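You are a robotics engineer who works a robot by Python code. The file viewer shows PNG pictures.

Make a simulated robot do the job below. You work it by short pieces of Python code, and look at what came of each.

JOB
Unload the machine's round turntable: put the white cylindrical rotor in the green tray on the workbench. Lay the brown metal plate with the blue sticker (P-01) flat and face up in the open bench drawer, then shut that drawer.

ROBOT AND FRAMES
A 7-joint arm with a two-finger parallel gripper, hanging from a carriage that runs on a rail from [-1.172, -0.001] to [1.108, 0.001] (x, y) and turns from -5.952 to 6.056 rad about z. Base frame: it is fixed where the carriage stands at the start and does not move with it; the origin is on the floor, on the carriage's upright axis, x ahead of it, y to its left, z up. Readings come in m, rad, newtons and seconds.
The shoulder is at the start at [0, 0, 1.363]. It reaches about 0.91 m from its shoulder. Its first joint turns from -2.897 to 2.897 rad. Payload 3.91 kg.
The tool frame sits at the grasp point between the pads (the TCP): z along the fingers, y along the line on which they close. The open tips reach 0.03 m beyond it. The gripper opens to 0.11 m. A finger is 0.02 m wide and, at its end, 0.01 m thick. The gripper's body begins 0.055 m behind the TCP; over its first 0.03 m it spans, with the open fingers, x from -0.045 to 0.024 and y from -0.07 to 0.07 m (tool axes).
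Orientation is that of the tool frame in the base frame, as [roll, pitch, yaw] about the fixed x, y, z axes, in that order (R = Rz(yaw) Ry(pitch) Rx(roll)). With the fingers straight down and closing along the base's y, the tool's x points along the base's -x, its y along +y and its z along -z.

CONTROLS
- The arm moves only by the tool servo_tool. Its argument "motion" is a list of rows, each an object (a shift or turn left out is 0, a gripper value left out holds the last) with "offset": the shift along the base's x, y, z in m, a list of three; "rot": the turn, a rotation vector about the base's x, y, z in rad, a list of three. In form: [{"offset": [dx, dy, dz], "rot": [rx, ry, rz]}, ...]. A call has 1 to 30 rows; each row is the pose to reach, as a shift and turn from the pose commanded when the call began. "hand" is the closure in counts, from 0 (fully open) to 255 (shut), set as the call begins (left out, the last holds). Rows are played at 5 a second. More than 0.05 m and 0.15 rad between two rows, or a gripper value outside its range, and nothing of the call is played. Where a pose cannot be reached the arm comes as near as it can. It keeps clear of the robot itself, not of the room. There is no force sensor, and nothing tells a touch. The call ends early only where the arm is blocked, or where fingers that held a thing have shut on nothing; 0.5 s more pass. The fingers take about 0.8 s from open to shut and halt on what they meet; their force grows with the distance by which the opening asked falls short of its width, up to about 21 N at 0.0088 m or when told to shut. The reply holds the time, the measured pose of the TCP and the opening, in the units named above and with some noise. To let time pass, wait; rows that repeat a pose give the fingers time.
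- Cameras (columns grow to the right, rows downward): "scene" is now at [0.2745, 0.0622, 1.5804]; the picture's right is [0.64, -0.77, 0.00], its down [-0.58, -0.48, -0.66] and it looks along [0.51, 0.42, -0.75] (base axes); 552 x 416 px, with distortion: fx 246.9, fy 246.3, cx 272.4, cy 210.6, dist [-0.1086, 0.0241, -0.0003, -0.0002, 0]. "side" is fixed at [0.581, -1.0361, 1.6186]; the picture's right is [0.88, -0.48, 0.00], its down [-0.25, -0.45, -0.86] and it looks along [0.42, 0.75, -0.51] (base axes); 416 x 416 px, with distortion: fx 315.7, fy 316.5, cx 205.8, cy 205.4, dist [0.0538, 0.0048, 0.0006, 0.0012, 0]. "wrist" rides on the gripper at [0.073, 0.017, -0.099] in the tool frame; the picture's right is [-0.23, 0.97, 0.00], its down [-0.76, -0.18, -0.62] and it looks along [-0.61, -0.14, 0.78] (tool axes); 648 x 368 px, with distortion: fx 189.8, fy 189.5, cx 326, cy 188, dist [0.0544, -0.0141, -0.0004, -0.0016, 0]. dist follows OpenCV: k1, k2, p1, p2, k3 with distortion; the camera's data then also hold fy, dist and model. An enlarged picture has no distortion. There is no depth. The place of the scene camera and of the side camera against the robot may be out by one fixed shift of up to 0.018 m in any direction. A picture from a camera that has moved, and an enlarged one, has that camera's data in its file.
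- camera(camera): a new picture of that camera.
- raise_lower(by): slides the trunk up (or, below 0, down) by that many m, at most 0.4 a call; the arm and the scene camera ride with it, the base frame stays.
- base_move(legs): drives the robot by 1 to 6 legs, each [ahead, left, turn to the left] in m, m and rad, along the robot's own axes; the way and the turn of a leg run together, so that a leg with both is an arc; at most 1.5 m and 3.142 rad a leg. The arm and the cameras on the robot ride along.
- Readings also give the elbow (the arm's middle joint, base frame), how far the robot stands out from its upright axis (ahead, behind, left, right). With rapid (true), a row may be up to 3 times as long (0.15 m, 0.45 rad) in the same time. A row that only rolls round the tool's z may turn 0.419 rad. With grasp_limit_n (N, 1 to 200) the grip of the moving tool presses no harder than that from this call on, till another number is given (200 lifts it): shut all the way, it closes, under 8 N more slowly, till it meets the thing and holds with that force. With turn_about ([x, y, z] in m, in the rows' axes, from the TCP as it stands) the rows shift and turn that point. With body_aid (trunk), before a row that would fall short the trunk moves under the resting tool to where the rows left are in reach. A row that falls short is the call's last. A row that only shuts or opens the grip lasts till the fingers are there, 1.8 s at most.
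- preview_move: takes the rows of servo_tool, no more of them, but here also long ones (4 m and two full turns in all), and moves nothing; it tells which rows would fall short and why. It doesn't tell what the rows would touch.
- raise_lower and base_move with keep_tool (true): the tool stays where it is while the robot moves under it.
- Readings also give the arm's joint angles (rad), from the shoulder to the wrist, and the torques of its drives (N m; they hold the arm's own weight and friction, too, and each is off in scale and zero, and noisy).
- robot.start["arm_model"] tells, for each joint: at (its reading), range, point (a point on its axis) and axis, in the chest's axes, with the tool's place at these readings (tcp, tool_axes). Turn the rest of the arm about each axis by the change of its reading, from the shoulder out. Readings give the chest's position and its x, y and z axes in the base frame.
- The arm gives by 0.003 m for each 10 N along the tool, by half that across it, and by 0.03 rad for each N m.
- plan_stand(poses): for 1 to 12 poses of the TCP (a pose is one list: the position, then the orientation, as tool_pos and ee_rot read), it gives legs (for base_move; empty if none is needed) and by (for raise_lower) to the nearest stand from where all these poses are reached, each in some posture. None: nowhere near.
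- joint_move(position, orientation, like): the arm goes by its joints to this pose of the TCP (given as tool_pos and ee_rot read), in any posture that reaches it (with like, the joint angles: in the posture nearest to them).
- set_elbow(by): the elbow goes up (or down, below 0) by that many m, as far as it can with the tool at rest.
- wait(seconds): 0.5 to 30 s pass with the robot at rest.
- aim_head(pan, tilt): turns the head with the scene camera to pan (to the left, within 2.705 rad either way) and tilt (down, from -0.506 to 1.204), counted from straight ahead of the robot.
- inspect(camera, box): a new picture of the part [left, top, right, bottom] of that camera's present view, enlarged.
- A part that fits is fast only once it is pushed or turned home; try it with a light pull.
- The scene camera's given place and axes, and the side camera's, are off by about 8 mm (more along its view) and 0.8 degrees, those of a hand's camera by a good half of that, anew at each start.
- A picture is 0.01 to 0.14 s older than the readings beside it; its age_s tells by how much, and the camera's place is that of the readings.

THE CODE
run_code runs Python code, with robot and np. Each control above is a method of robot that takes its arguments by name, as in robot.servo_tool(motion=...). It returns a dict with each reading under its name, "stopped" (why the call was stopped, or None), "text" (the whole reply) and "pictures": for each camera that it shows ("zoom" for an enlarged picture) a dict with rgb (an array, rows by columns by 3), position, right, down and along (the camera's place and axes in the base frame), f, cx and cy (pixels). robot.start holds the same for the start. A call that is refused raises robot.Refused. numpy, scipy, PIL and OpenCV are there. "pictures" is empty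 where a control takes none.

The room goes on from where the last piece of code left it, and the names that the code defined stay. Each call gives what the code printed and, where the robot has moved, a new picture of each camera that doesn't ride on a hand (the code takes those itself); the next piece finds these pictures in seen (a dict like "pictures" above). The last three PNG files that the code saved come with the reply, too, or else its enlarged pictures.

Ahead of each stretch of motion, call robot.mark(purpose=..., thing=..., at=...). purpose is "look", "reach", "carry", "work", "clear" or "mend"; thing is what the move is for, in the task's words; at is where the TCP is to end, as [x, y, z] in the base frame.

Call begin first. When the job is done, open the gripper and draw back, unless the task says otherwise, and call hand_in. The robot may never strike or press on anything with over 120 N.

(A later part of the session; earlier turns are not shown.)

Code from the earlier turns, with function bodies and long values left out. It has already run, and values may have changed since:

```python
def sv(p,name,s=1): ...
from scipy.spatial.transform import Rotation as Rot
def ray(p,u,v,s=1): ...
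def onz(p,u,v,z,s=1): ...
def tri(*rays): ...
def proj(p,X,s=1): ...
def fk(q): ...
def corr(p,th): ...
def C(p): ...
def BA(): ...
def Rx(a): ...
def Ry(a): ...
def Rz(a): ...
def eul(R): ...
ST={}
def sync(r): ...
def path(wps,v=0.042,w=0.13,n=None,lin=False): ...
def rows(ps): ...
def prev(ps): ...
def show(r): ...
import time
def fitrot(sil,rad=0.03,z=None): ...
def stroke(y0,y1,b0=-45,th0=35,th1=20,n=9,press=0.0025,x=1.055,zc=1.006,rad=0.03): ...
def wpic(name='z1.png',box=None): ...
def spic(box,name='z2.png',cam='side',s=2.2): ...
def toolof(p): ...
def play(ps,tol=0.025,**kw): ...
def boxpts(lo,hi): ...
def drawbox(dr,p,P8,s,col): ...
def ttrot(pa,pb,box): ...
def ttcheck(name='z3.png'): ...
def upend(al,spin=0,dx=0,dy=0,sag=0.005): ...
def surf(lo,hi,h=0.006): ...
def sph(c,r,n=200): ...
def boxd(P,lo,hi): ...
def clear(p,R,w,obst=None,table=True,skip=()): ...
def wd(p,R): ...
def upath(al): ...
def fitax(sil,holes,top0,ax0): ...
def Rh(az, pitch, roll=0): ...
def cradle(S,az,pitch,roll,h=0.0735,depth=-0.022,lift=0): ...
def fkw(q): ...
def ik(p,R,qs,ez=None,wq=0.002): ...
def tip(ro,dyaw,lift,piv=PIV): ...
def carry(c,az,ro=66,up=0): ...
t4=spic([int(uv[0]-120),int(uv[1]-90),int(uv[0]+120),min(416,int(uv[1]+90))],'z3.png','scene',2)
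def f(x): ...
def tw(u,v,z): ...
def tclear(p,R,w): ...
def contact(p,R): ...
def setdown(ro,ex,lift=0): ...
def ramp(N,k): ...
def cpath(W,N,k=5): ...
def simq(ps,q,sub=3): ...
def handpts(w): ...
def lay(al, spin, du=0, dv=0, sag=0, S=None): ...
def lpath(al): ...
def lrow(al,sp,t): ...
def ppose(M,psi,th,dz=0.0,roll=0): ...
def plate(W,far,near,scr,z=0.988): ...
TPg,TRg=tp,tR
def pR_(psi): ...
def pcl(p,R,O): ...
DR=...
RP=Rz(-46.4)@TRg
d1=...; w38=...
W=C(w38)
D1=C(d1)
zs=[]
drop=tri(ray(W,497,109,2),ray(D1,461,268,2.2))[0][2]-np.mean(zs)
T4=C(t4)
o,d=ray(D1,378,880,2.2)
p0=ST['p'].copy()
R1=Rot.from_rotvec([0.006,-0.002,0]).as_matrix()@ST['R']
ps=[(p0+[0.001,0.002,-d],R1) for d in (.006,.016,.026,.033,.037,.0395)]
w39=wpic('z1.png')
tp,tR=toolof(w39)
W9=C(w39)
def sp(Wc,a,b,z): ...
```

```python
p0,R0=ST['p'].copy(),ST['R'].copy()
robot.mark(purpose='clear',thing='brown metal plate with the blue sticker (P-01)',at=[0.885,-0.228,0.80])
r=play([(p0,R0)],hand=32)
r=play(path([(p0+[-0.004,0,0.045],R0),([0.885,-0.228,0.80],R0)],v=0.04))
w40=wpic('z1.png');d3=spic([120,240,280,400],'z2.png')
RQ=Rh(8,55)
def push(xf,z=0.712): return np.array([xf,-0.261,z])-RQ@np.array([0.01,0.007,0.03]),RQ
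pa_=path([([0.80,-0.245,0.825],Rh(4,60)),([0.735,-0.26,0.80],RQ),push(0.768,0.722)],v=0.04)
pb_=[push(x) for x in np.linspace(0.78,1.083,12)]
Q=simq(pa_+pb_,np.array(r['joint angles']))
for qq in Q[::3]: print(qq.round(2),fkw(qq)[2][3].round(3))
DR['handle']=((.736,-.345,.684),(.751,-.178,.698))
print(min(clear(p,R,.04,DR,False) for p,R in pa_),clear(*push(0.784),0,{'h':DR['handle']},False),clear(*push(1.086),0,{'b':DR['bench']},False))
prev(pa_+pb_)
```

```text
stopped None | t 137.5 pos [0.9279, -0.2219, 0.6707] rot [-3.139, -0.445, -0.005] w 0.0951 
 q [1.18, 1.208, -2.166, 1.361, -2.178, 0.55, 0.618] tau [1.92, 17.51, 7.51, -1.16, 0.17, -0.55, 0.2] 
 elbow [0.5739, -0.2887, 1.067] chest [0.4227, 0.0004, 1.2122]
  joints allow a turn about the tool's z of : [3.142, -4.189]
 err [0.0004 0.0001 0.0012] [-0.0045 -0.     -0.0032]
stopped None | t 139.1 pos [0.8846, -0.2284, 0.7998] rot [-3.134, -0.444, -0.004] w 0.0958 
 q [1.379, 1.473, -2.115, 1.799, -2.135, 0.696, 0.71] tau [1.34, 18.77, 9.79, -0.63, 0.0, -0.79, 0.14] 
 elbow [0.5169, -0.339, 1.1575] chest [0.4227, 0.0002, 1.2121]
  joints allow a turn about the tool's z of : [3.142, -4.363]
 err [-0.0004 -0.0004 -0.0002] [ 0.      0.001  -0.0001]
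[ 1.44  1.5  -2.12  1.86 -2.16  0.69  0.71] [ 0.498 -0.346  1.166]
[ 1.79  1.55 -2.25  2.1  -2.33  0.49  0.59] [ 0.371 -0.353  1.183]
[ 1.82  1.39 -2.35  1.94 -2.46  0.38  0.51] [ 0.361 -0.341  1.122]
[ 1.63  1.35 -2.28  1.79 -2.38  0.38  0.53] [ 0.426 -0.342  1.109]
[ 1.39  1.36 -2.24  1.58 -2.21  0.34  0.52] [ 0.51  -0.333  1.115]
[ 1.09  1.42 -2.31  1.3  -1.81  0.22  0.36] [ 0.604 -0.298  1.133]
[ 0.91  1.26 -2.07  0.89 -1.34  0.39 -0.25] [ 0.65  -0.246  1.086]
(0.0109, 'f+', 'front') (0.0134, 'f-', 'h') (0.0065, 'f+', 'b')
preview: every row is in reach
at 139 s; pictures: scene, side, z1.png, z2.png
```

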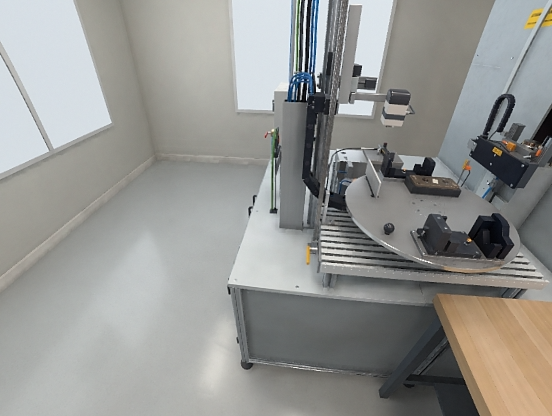

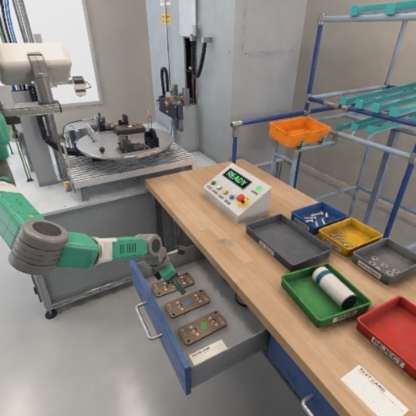

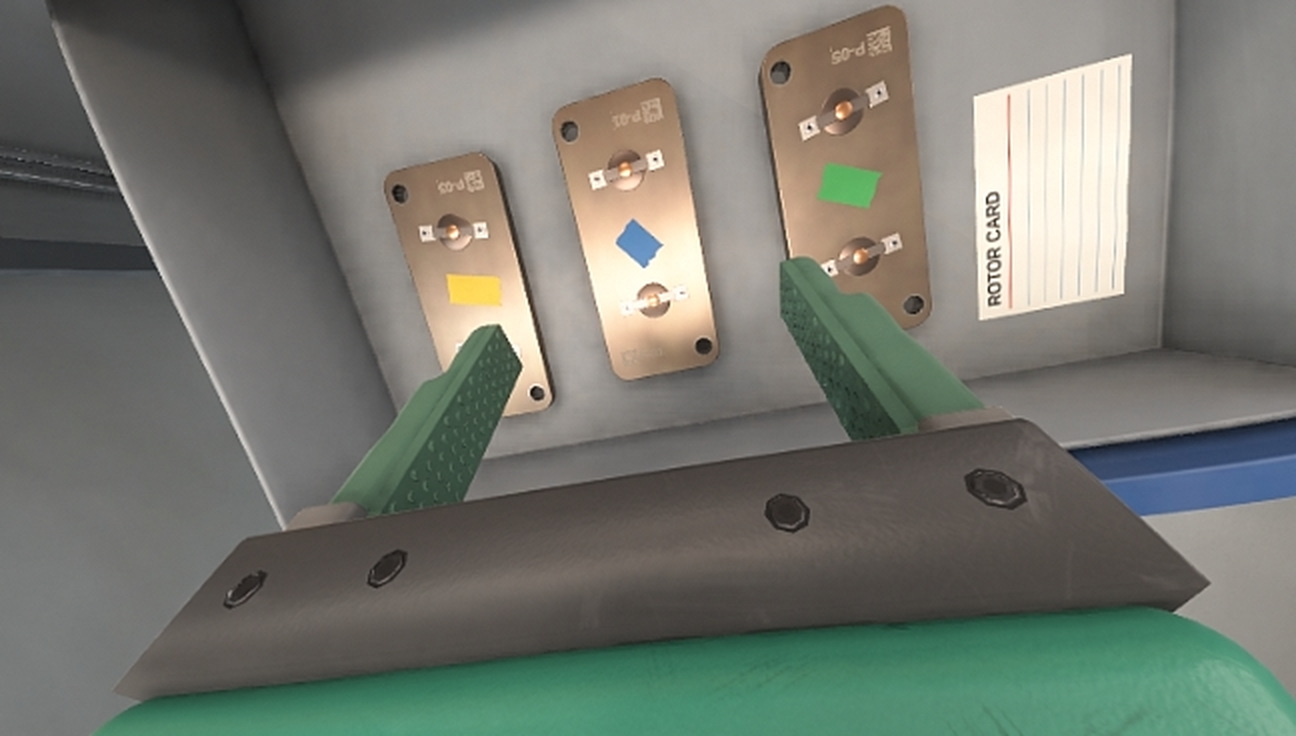

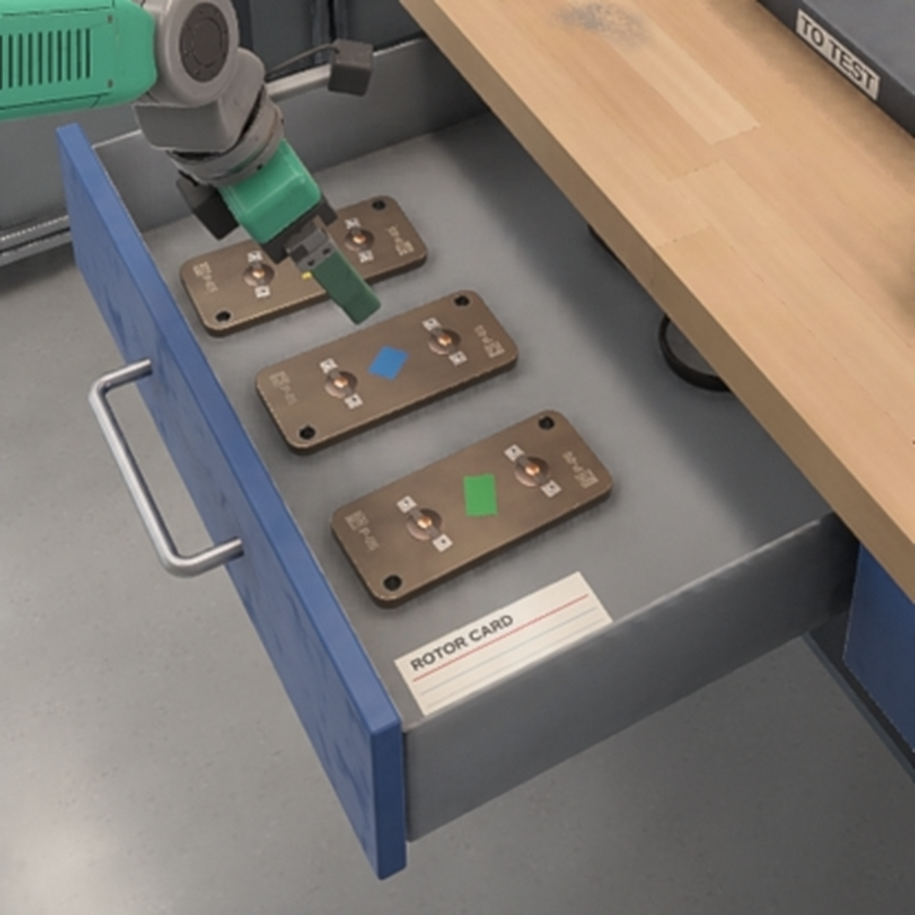

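```python
RQ=Rh(12,55)
def push(xf,z=0.7075): return np.array([xf,-0.261,z])-RQ@np.array([0.01,0.007,0.03]),RQ
pa_=path([([0.80,-0.245,0.825],Rh(6,60)),([0.735,-0.26,0.80],RQ),push(0.771,0.719)],v=0.04)
print(min(clear(p,R,.02,DR,False) for p,R in pa_),clear(*push(0.784),0,{'h':DR['handle']},False),clear(*push(1.086),0,{'b':DR['bench']},False))
robot.mark(purpose='reach',thing='open bench drawer',at=[float(x) for x in pa_[-1][0]])
pb_=[push(0.778,0.711),push(0.785)]+[push(0.785+0.278*t) for t in ramp(15,4)]
if prev(pa_+pb_):
    r=play(pa_,hand=255)
    robot.mark(purpose='work',thing='open bench drawer',at=[float(x) for x in push(1.083)[0]])
    if not r['stopped']: r=play(pb_)
    w41=wpic('z1.png');tp,tR=toolof(w41);print(tp+tR@[0.01,0.007,0.03]);d4=spic([160,220,320,380],'z2.png')
```

```text
(0.0084, 'f+', 'front') (0.0102, 'f-', 'h') (0.0053, 'body', 'b')
preview: every row is in reach
stopped None | t 141.6 pos [0.744, -0.2595, 0.7363] rot [-3.14, -0.607, 0.206] w 0.0003 
 q [1.787, 1.407, -2.358, 1.909, -2.33, 0.328, 0.361] tau [1.27, 16.54, 8.24, 0.99, 0.12, -1.01, 0.17] 
 elbow [0.3696, -0.3414, 1.1276] chest [0.4227, 0.0001, 1.2122]
  joints allow a turn about the tool's z of : [3.84, -4.014]
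 err [-0.0007 -0.0001 -0.0015] [ 0.0005  0.0041 -0.0025]
stopped None | t 145.3 pos [1.0328, -0.2601, 0.7267] rot [-3.136, -0.601, 0.203] w 0.0003 
 q [1.004, 1.227, -2.005, 0.967, -1.408, 0.442, -0.333] tau [0.83, 25.58, 9.64, -2.14, 0.06, -2.12, 0.18] 
 elbow [0.6259, -0.2623, 1.0777] chest [0.4217, 0.0017, 1.2111]
  joints allow a turn about the tool's z of : [4.014, -2.618]
 err [-0.0039 -0.0007  0.0004] [ 0.0025  0.0106 -0.0033]
[ 1.0604 -0.2613  0.7066]
at 145 s; pictures: scene, side, z1.png, z2.png
```

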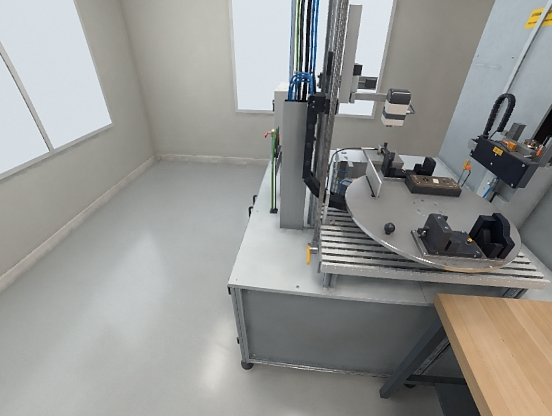

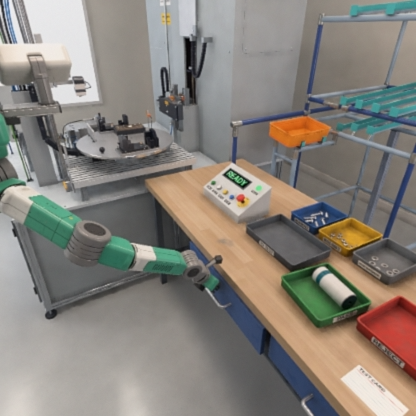

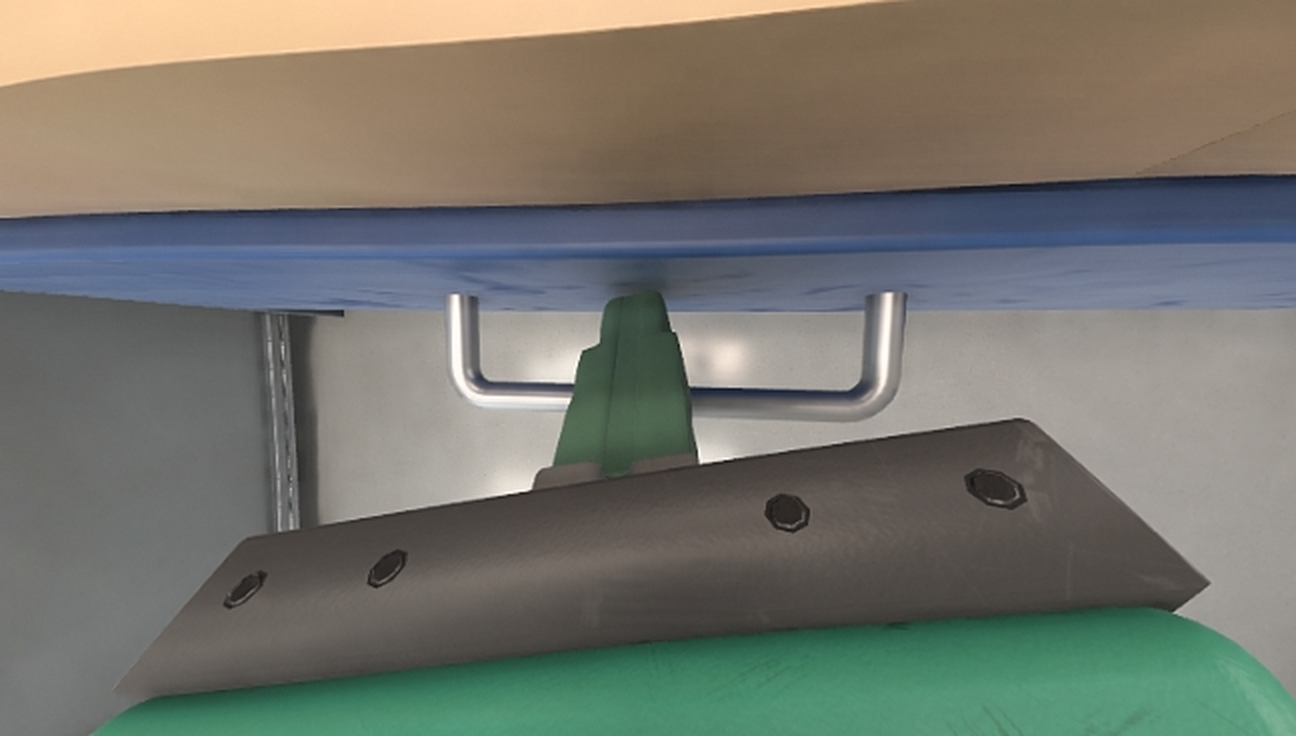

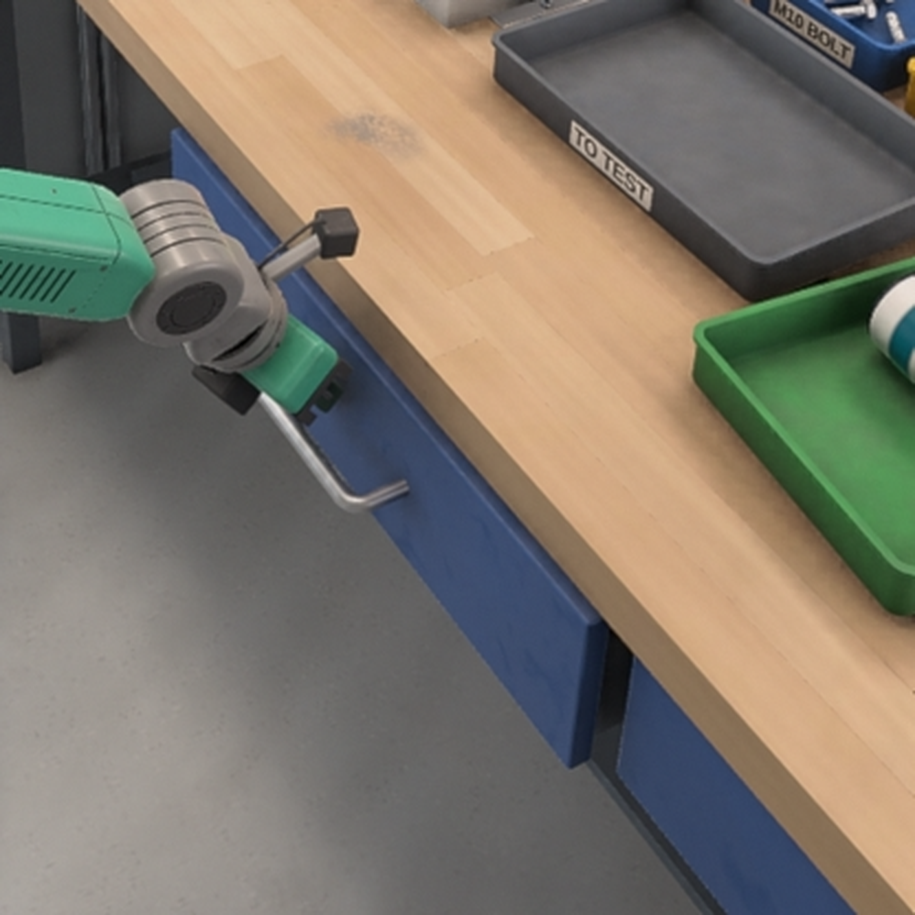

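```python
D4=C(d4);a=onz(D4,571,768,.6294,2.2);b=onz(D4,617,775,.6294,2.2);print(a,b,onz(D4,440,602,.6294,2.2),onz(D4,735,912,.6294,2.2))
rest=b[0]-a[0];xe=1.0604+rest;print('rest',rest,xe)
ps=[]
for t in (.2,.45,.7,.88,1):
    RQ=Rh(12-5*min(1,t*1.5),55-5*min(1,t*1.5));ps.append(push(1.063+(xe+0.0055-1.063)*t,0.7085))
print(clear(*push(xe,.7075),0,{'b':DR['bench']},False),clear(*push(0.784,.7075),0,{'h':DR['handle']},False))
if 0.012<rest<0.03 and prev(ps):
    r=play(ps)
    w42=wpic('z1.png');tp,tR=toolof(w42);print(tp+tR@[0.01,0.007,0.03]);d5=spic([235,305,305,375],'z2.png')
```

```text
[ 1.0599 -0.5275  0.6294] [ 1.081  -0.5443  0.6294] [ 1.0577 -0.3894  0.6294] [ 1.0859 -0.6424  0.6294]
rest 0.02117122139191263 1.0815712213919126
(0.017, 'f+', 'b') (0.0101, 'f-', 'h')
preview: every row is in reach
stopped None | t 146.6 pos [1.0565, -0.2599, 0.724] rot [3.141, -0.695, 0.126] w 0.0003 
 q [0.96, 1.201, -2.007, 0.911, -1.449, 0.319, -0.234] tau [0.36, 23.47, 8.81, -1.55, 0.24, -1.52, 0.16] 
 elbow [0.6348, -0.2443, 1.0672] chest [0.4219, 0.0013, 1.2112]
  joints allow a turn about the tool's z of : [4.538, -2.793]
 err [-0.003  -0.0026 -0.0011] [-0.0008  0.0031  0.0034]
[ 1.0834 -0.2648  0.7063]
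at 147 s; pictures: scene, side, z1.png, z2.png
```

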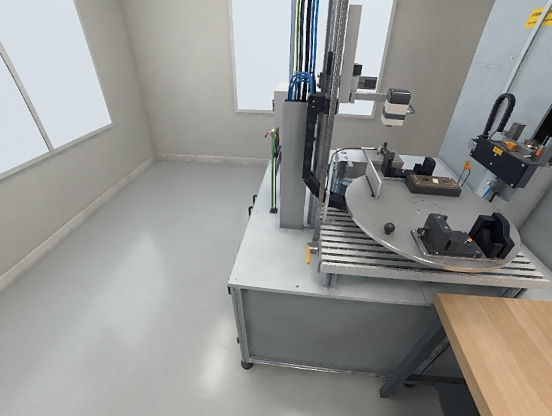

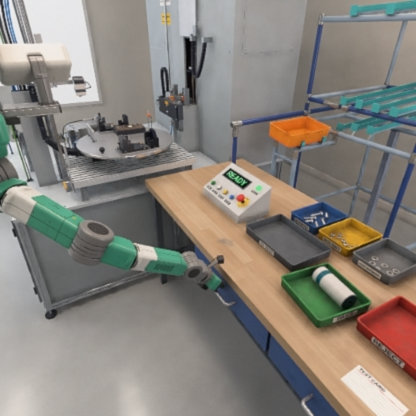

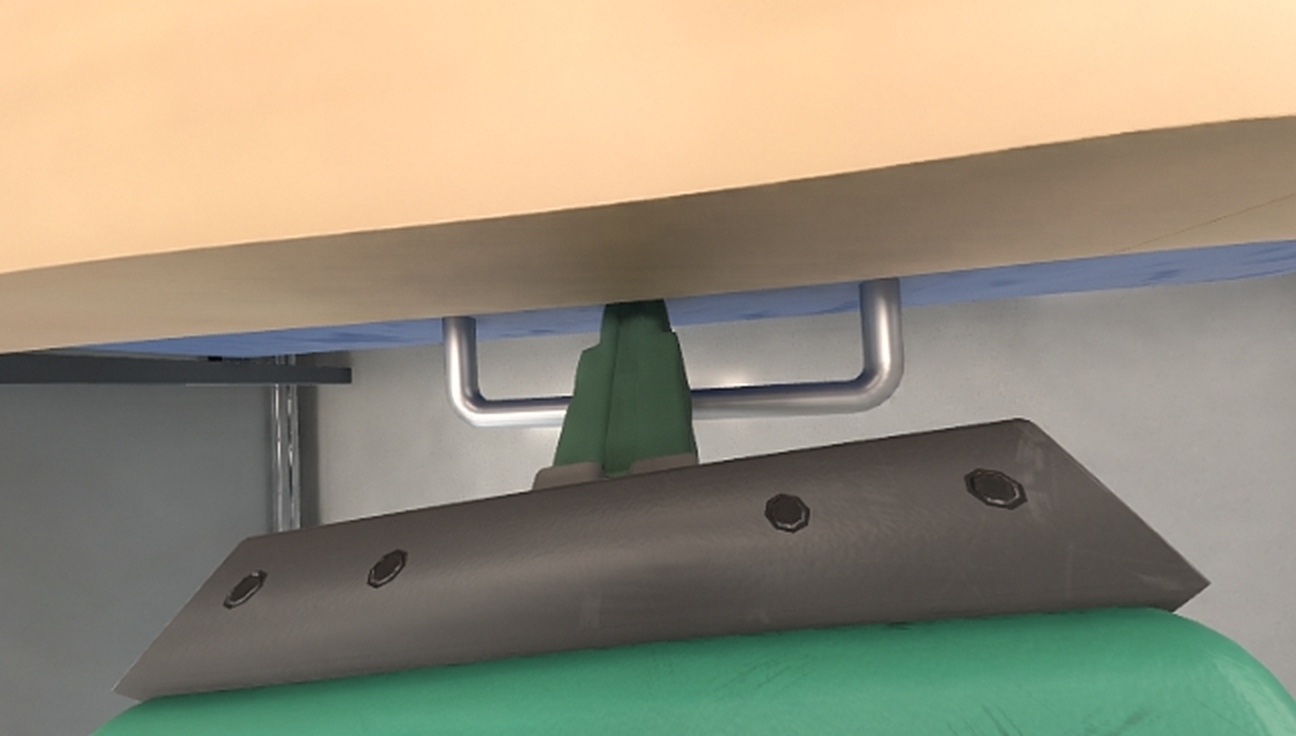

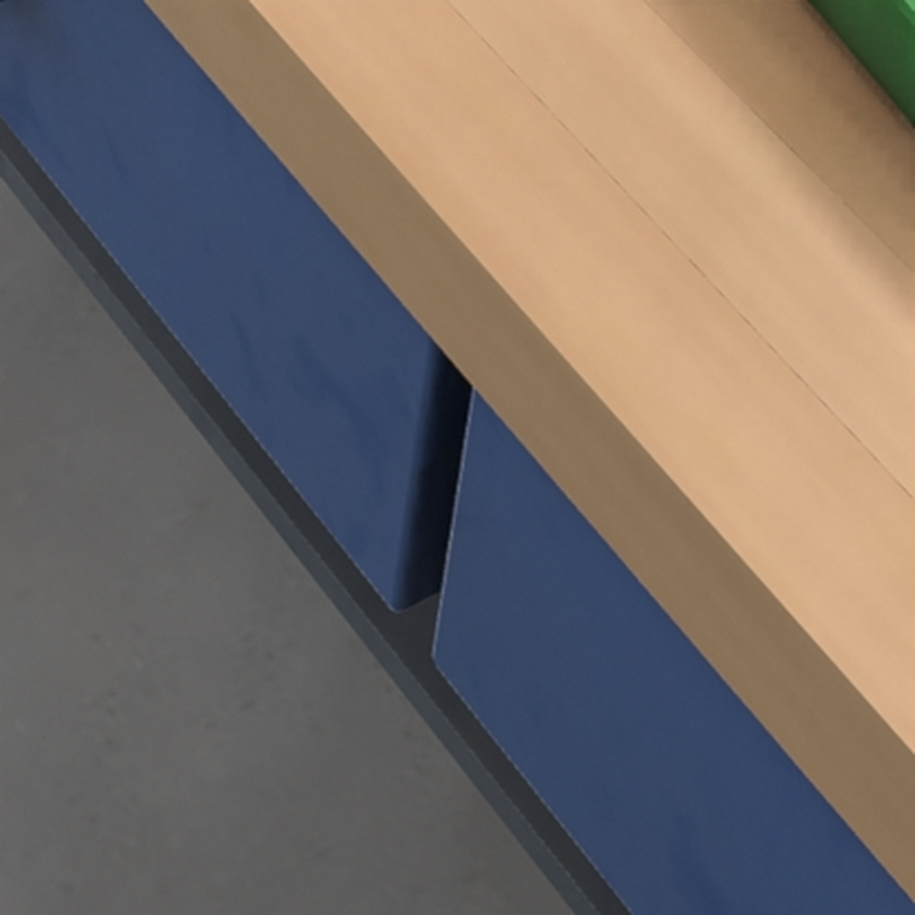

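```python
p0,R0=ST['p'].copy(),ST['R'].copy()
r=play([(p0+[0.003,0,0],R0)])
tp,tR=toolof(wpic('t.jpg'));print(tp+tR@[0.01,0.007,0.03])
pb=p0+[-0.17,0,0.12]
robot.mark(purpose='clear',thing='bench drawer',at=[float(x) for x in pb])
ps=path([(p0+[-0.03,0,0.018],R0),(pb,Rh(7,60))],v=0.04)
print(min(clear(p+[-0.2995,0,0],R,w,{'h':DR['handle']},False) for p,R in ps for w in (0,.05,.11)),min(clear(p,R,w,{'b':DR['bench']},False) for p,R in ps for w in (0,.05,.11)))
if prev(ps): r=play(ps,hand=0)
time.sleep(1)
d6=spic([235,305,305,375],'z1.png');d7=spic([170,150,416,396],'z2.png');d8=spic([50,85,200,200],'z3.png')
print(ttrot(d5,d6,(150,240,200,290)),ttcheck('t.jpg'))
```

```text
stopped None | t 147.0 pos [1.0565, -0.26, 0.7241] rot [-3.141, -0.692, 0.126] w 0.0003 
 q [0.956, 1.199, -1.998, 0.901, -1.44, 0.326, -0.248] tau [-0.59, 23.42, 9.81, -2.2, 0.18, -2.25, 0.14] 
 elbow [0.636, -0.2473, 1.0674] chest [0.4212, -0.0006, 1.2107]
  joints allow a turn about the tool's z of : [4.363, -2.618]
 err [-0.006  -0.0027 -0.001 ] [-0.0003  0.0061  0.0042]
[ 1.0841 -0.2656  0.7067]
(0.0055, 'f-', 'h') (0.0114, 'f+', 'b')
preview: every row is in reach
stopped None | t 148.8 pos [0.8876, -0.2585, 0.8432] rot [3.137, -0.525, 0.124] w 0.1101 
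 q [1.426, 1.604, -2.129, 1.812, -1.962, 0.531, 0.482] tau [1.52, 19.54, 9.69, -1.62, 0.01, -0.77, 0.17] 
 elbow [0.5002, -0.3494, 1.2004] chest [0.4238, 0.0017, 1.2146]
  joints allow a turn about the tool's z of : [3.316, -4.363]
 err [-0.0019 -0.0012 -0.0019] [-0.0038 -0.0019 -0.0005]
knob shift px (0, 0, 0.85)
(0, 0, 1.0) (0, 0, 0.85)
at 149 s; pictures: scene, side, z1.png, z2.png, z3.png
```

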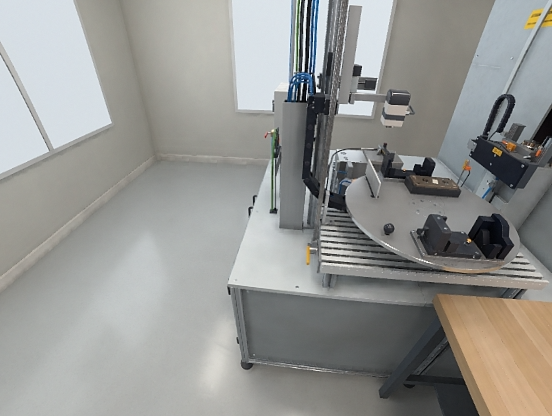

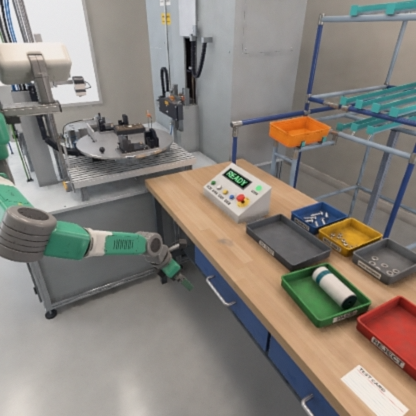

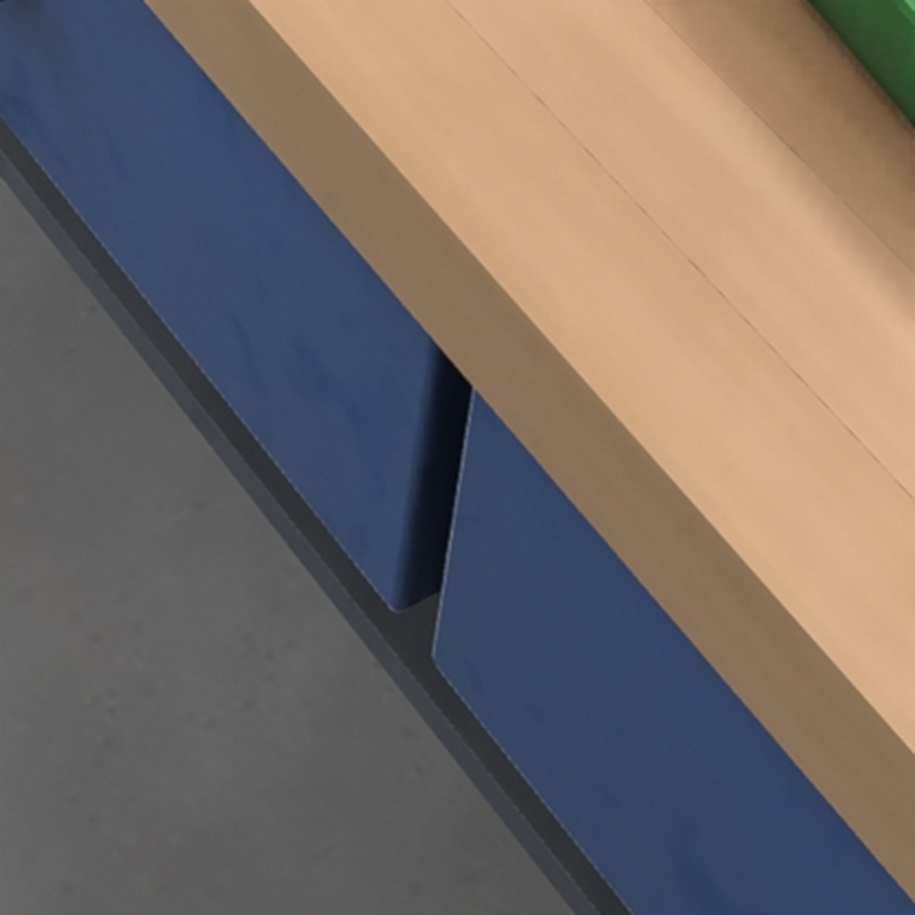

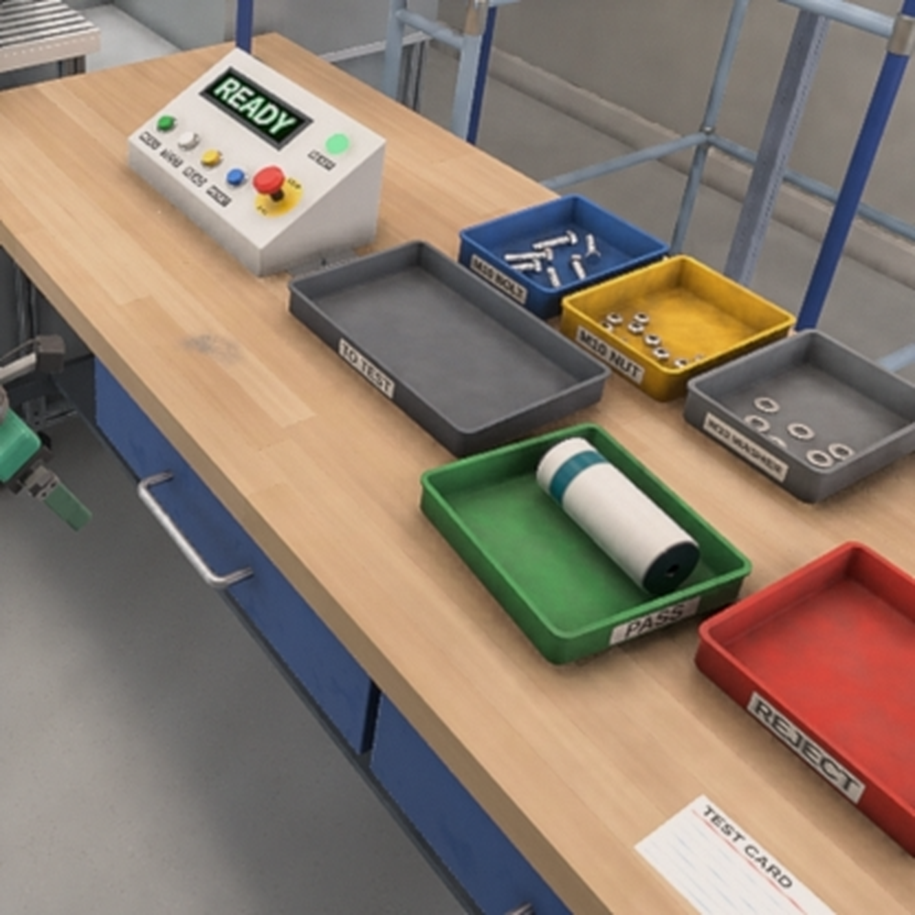

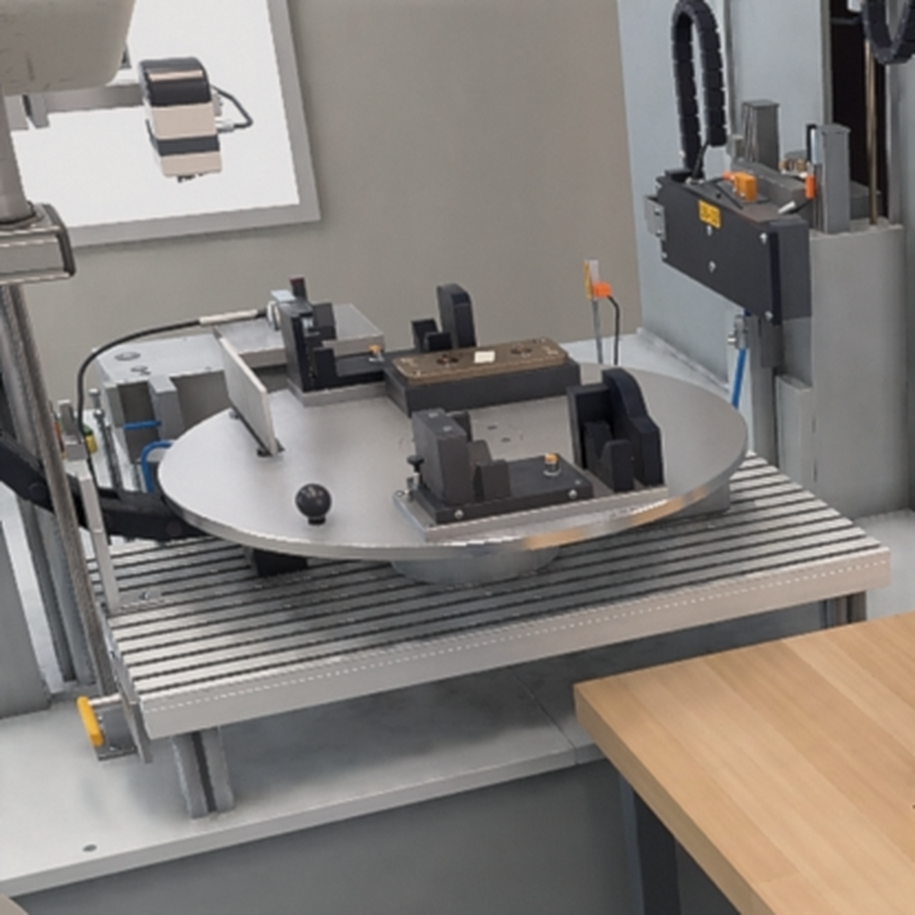

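Request:
hand_in()

```text
Handed in.
```

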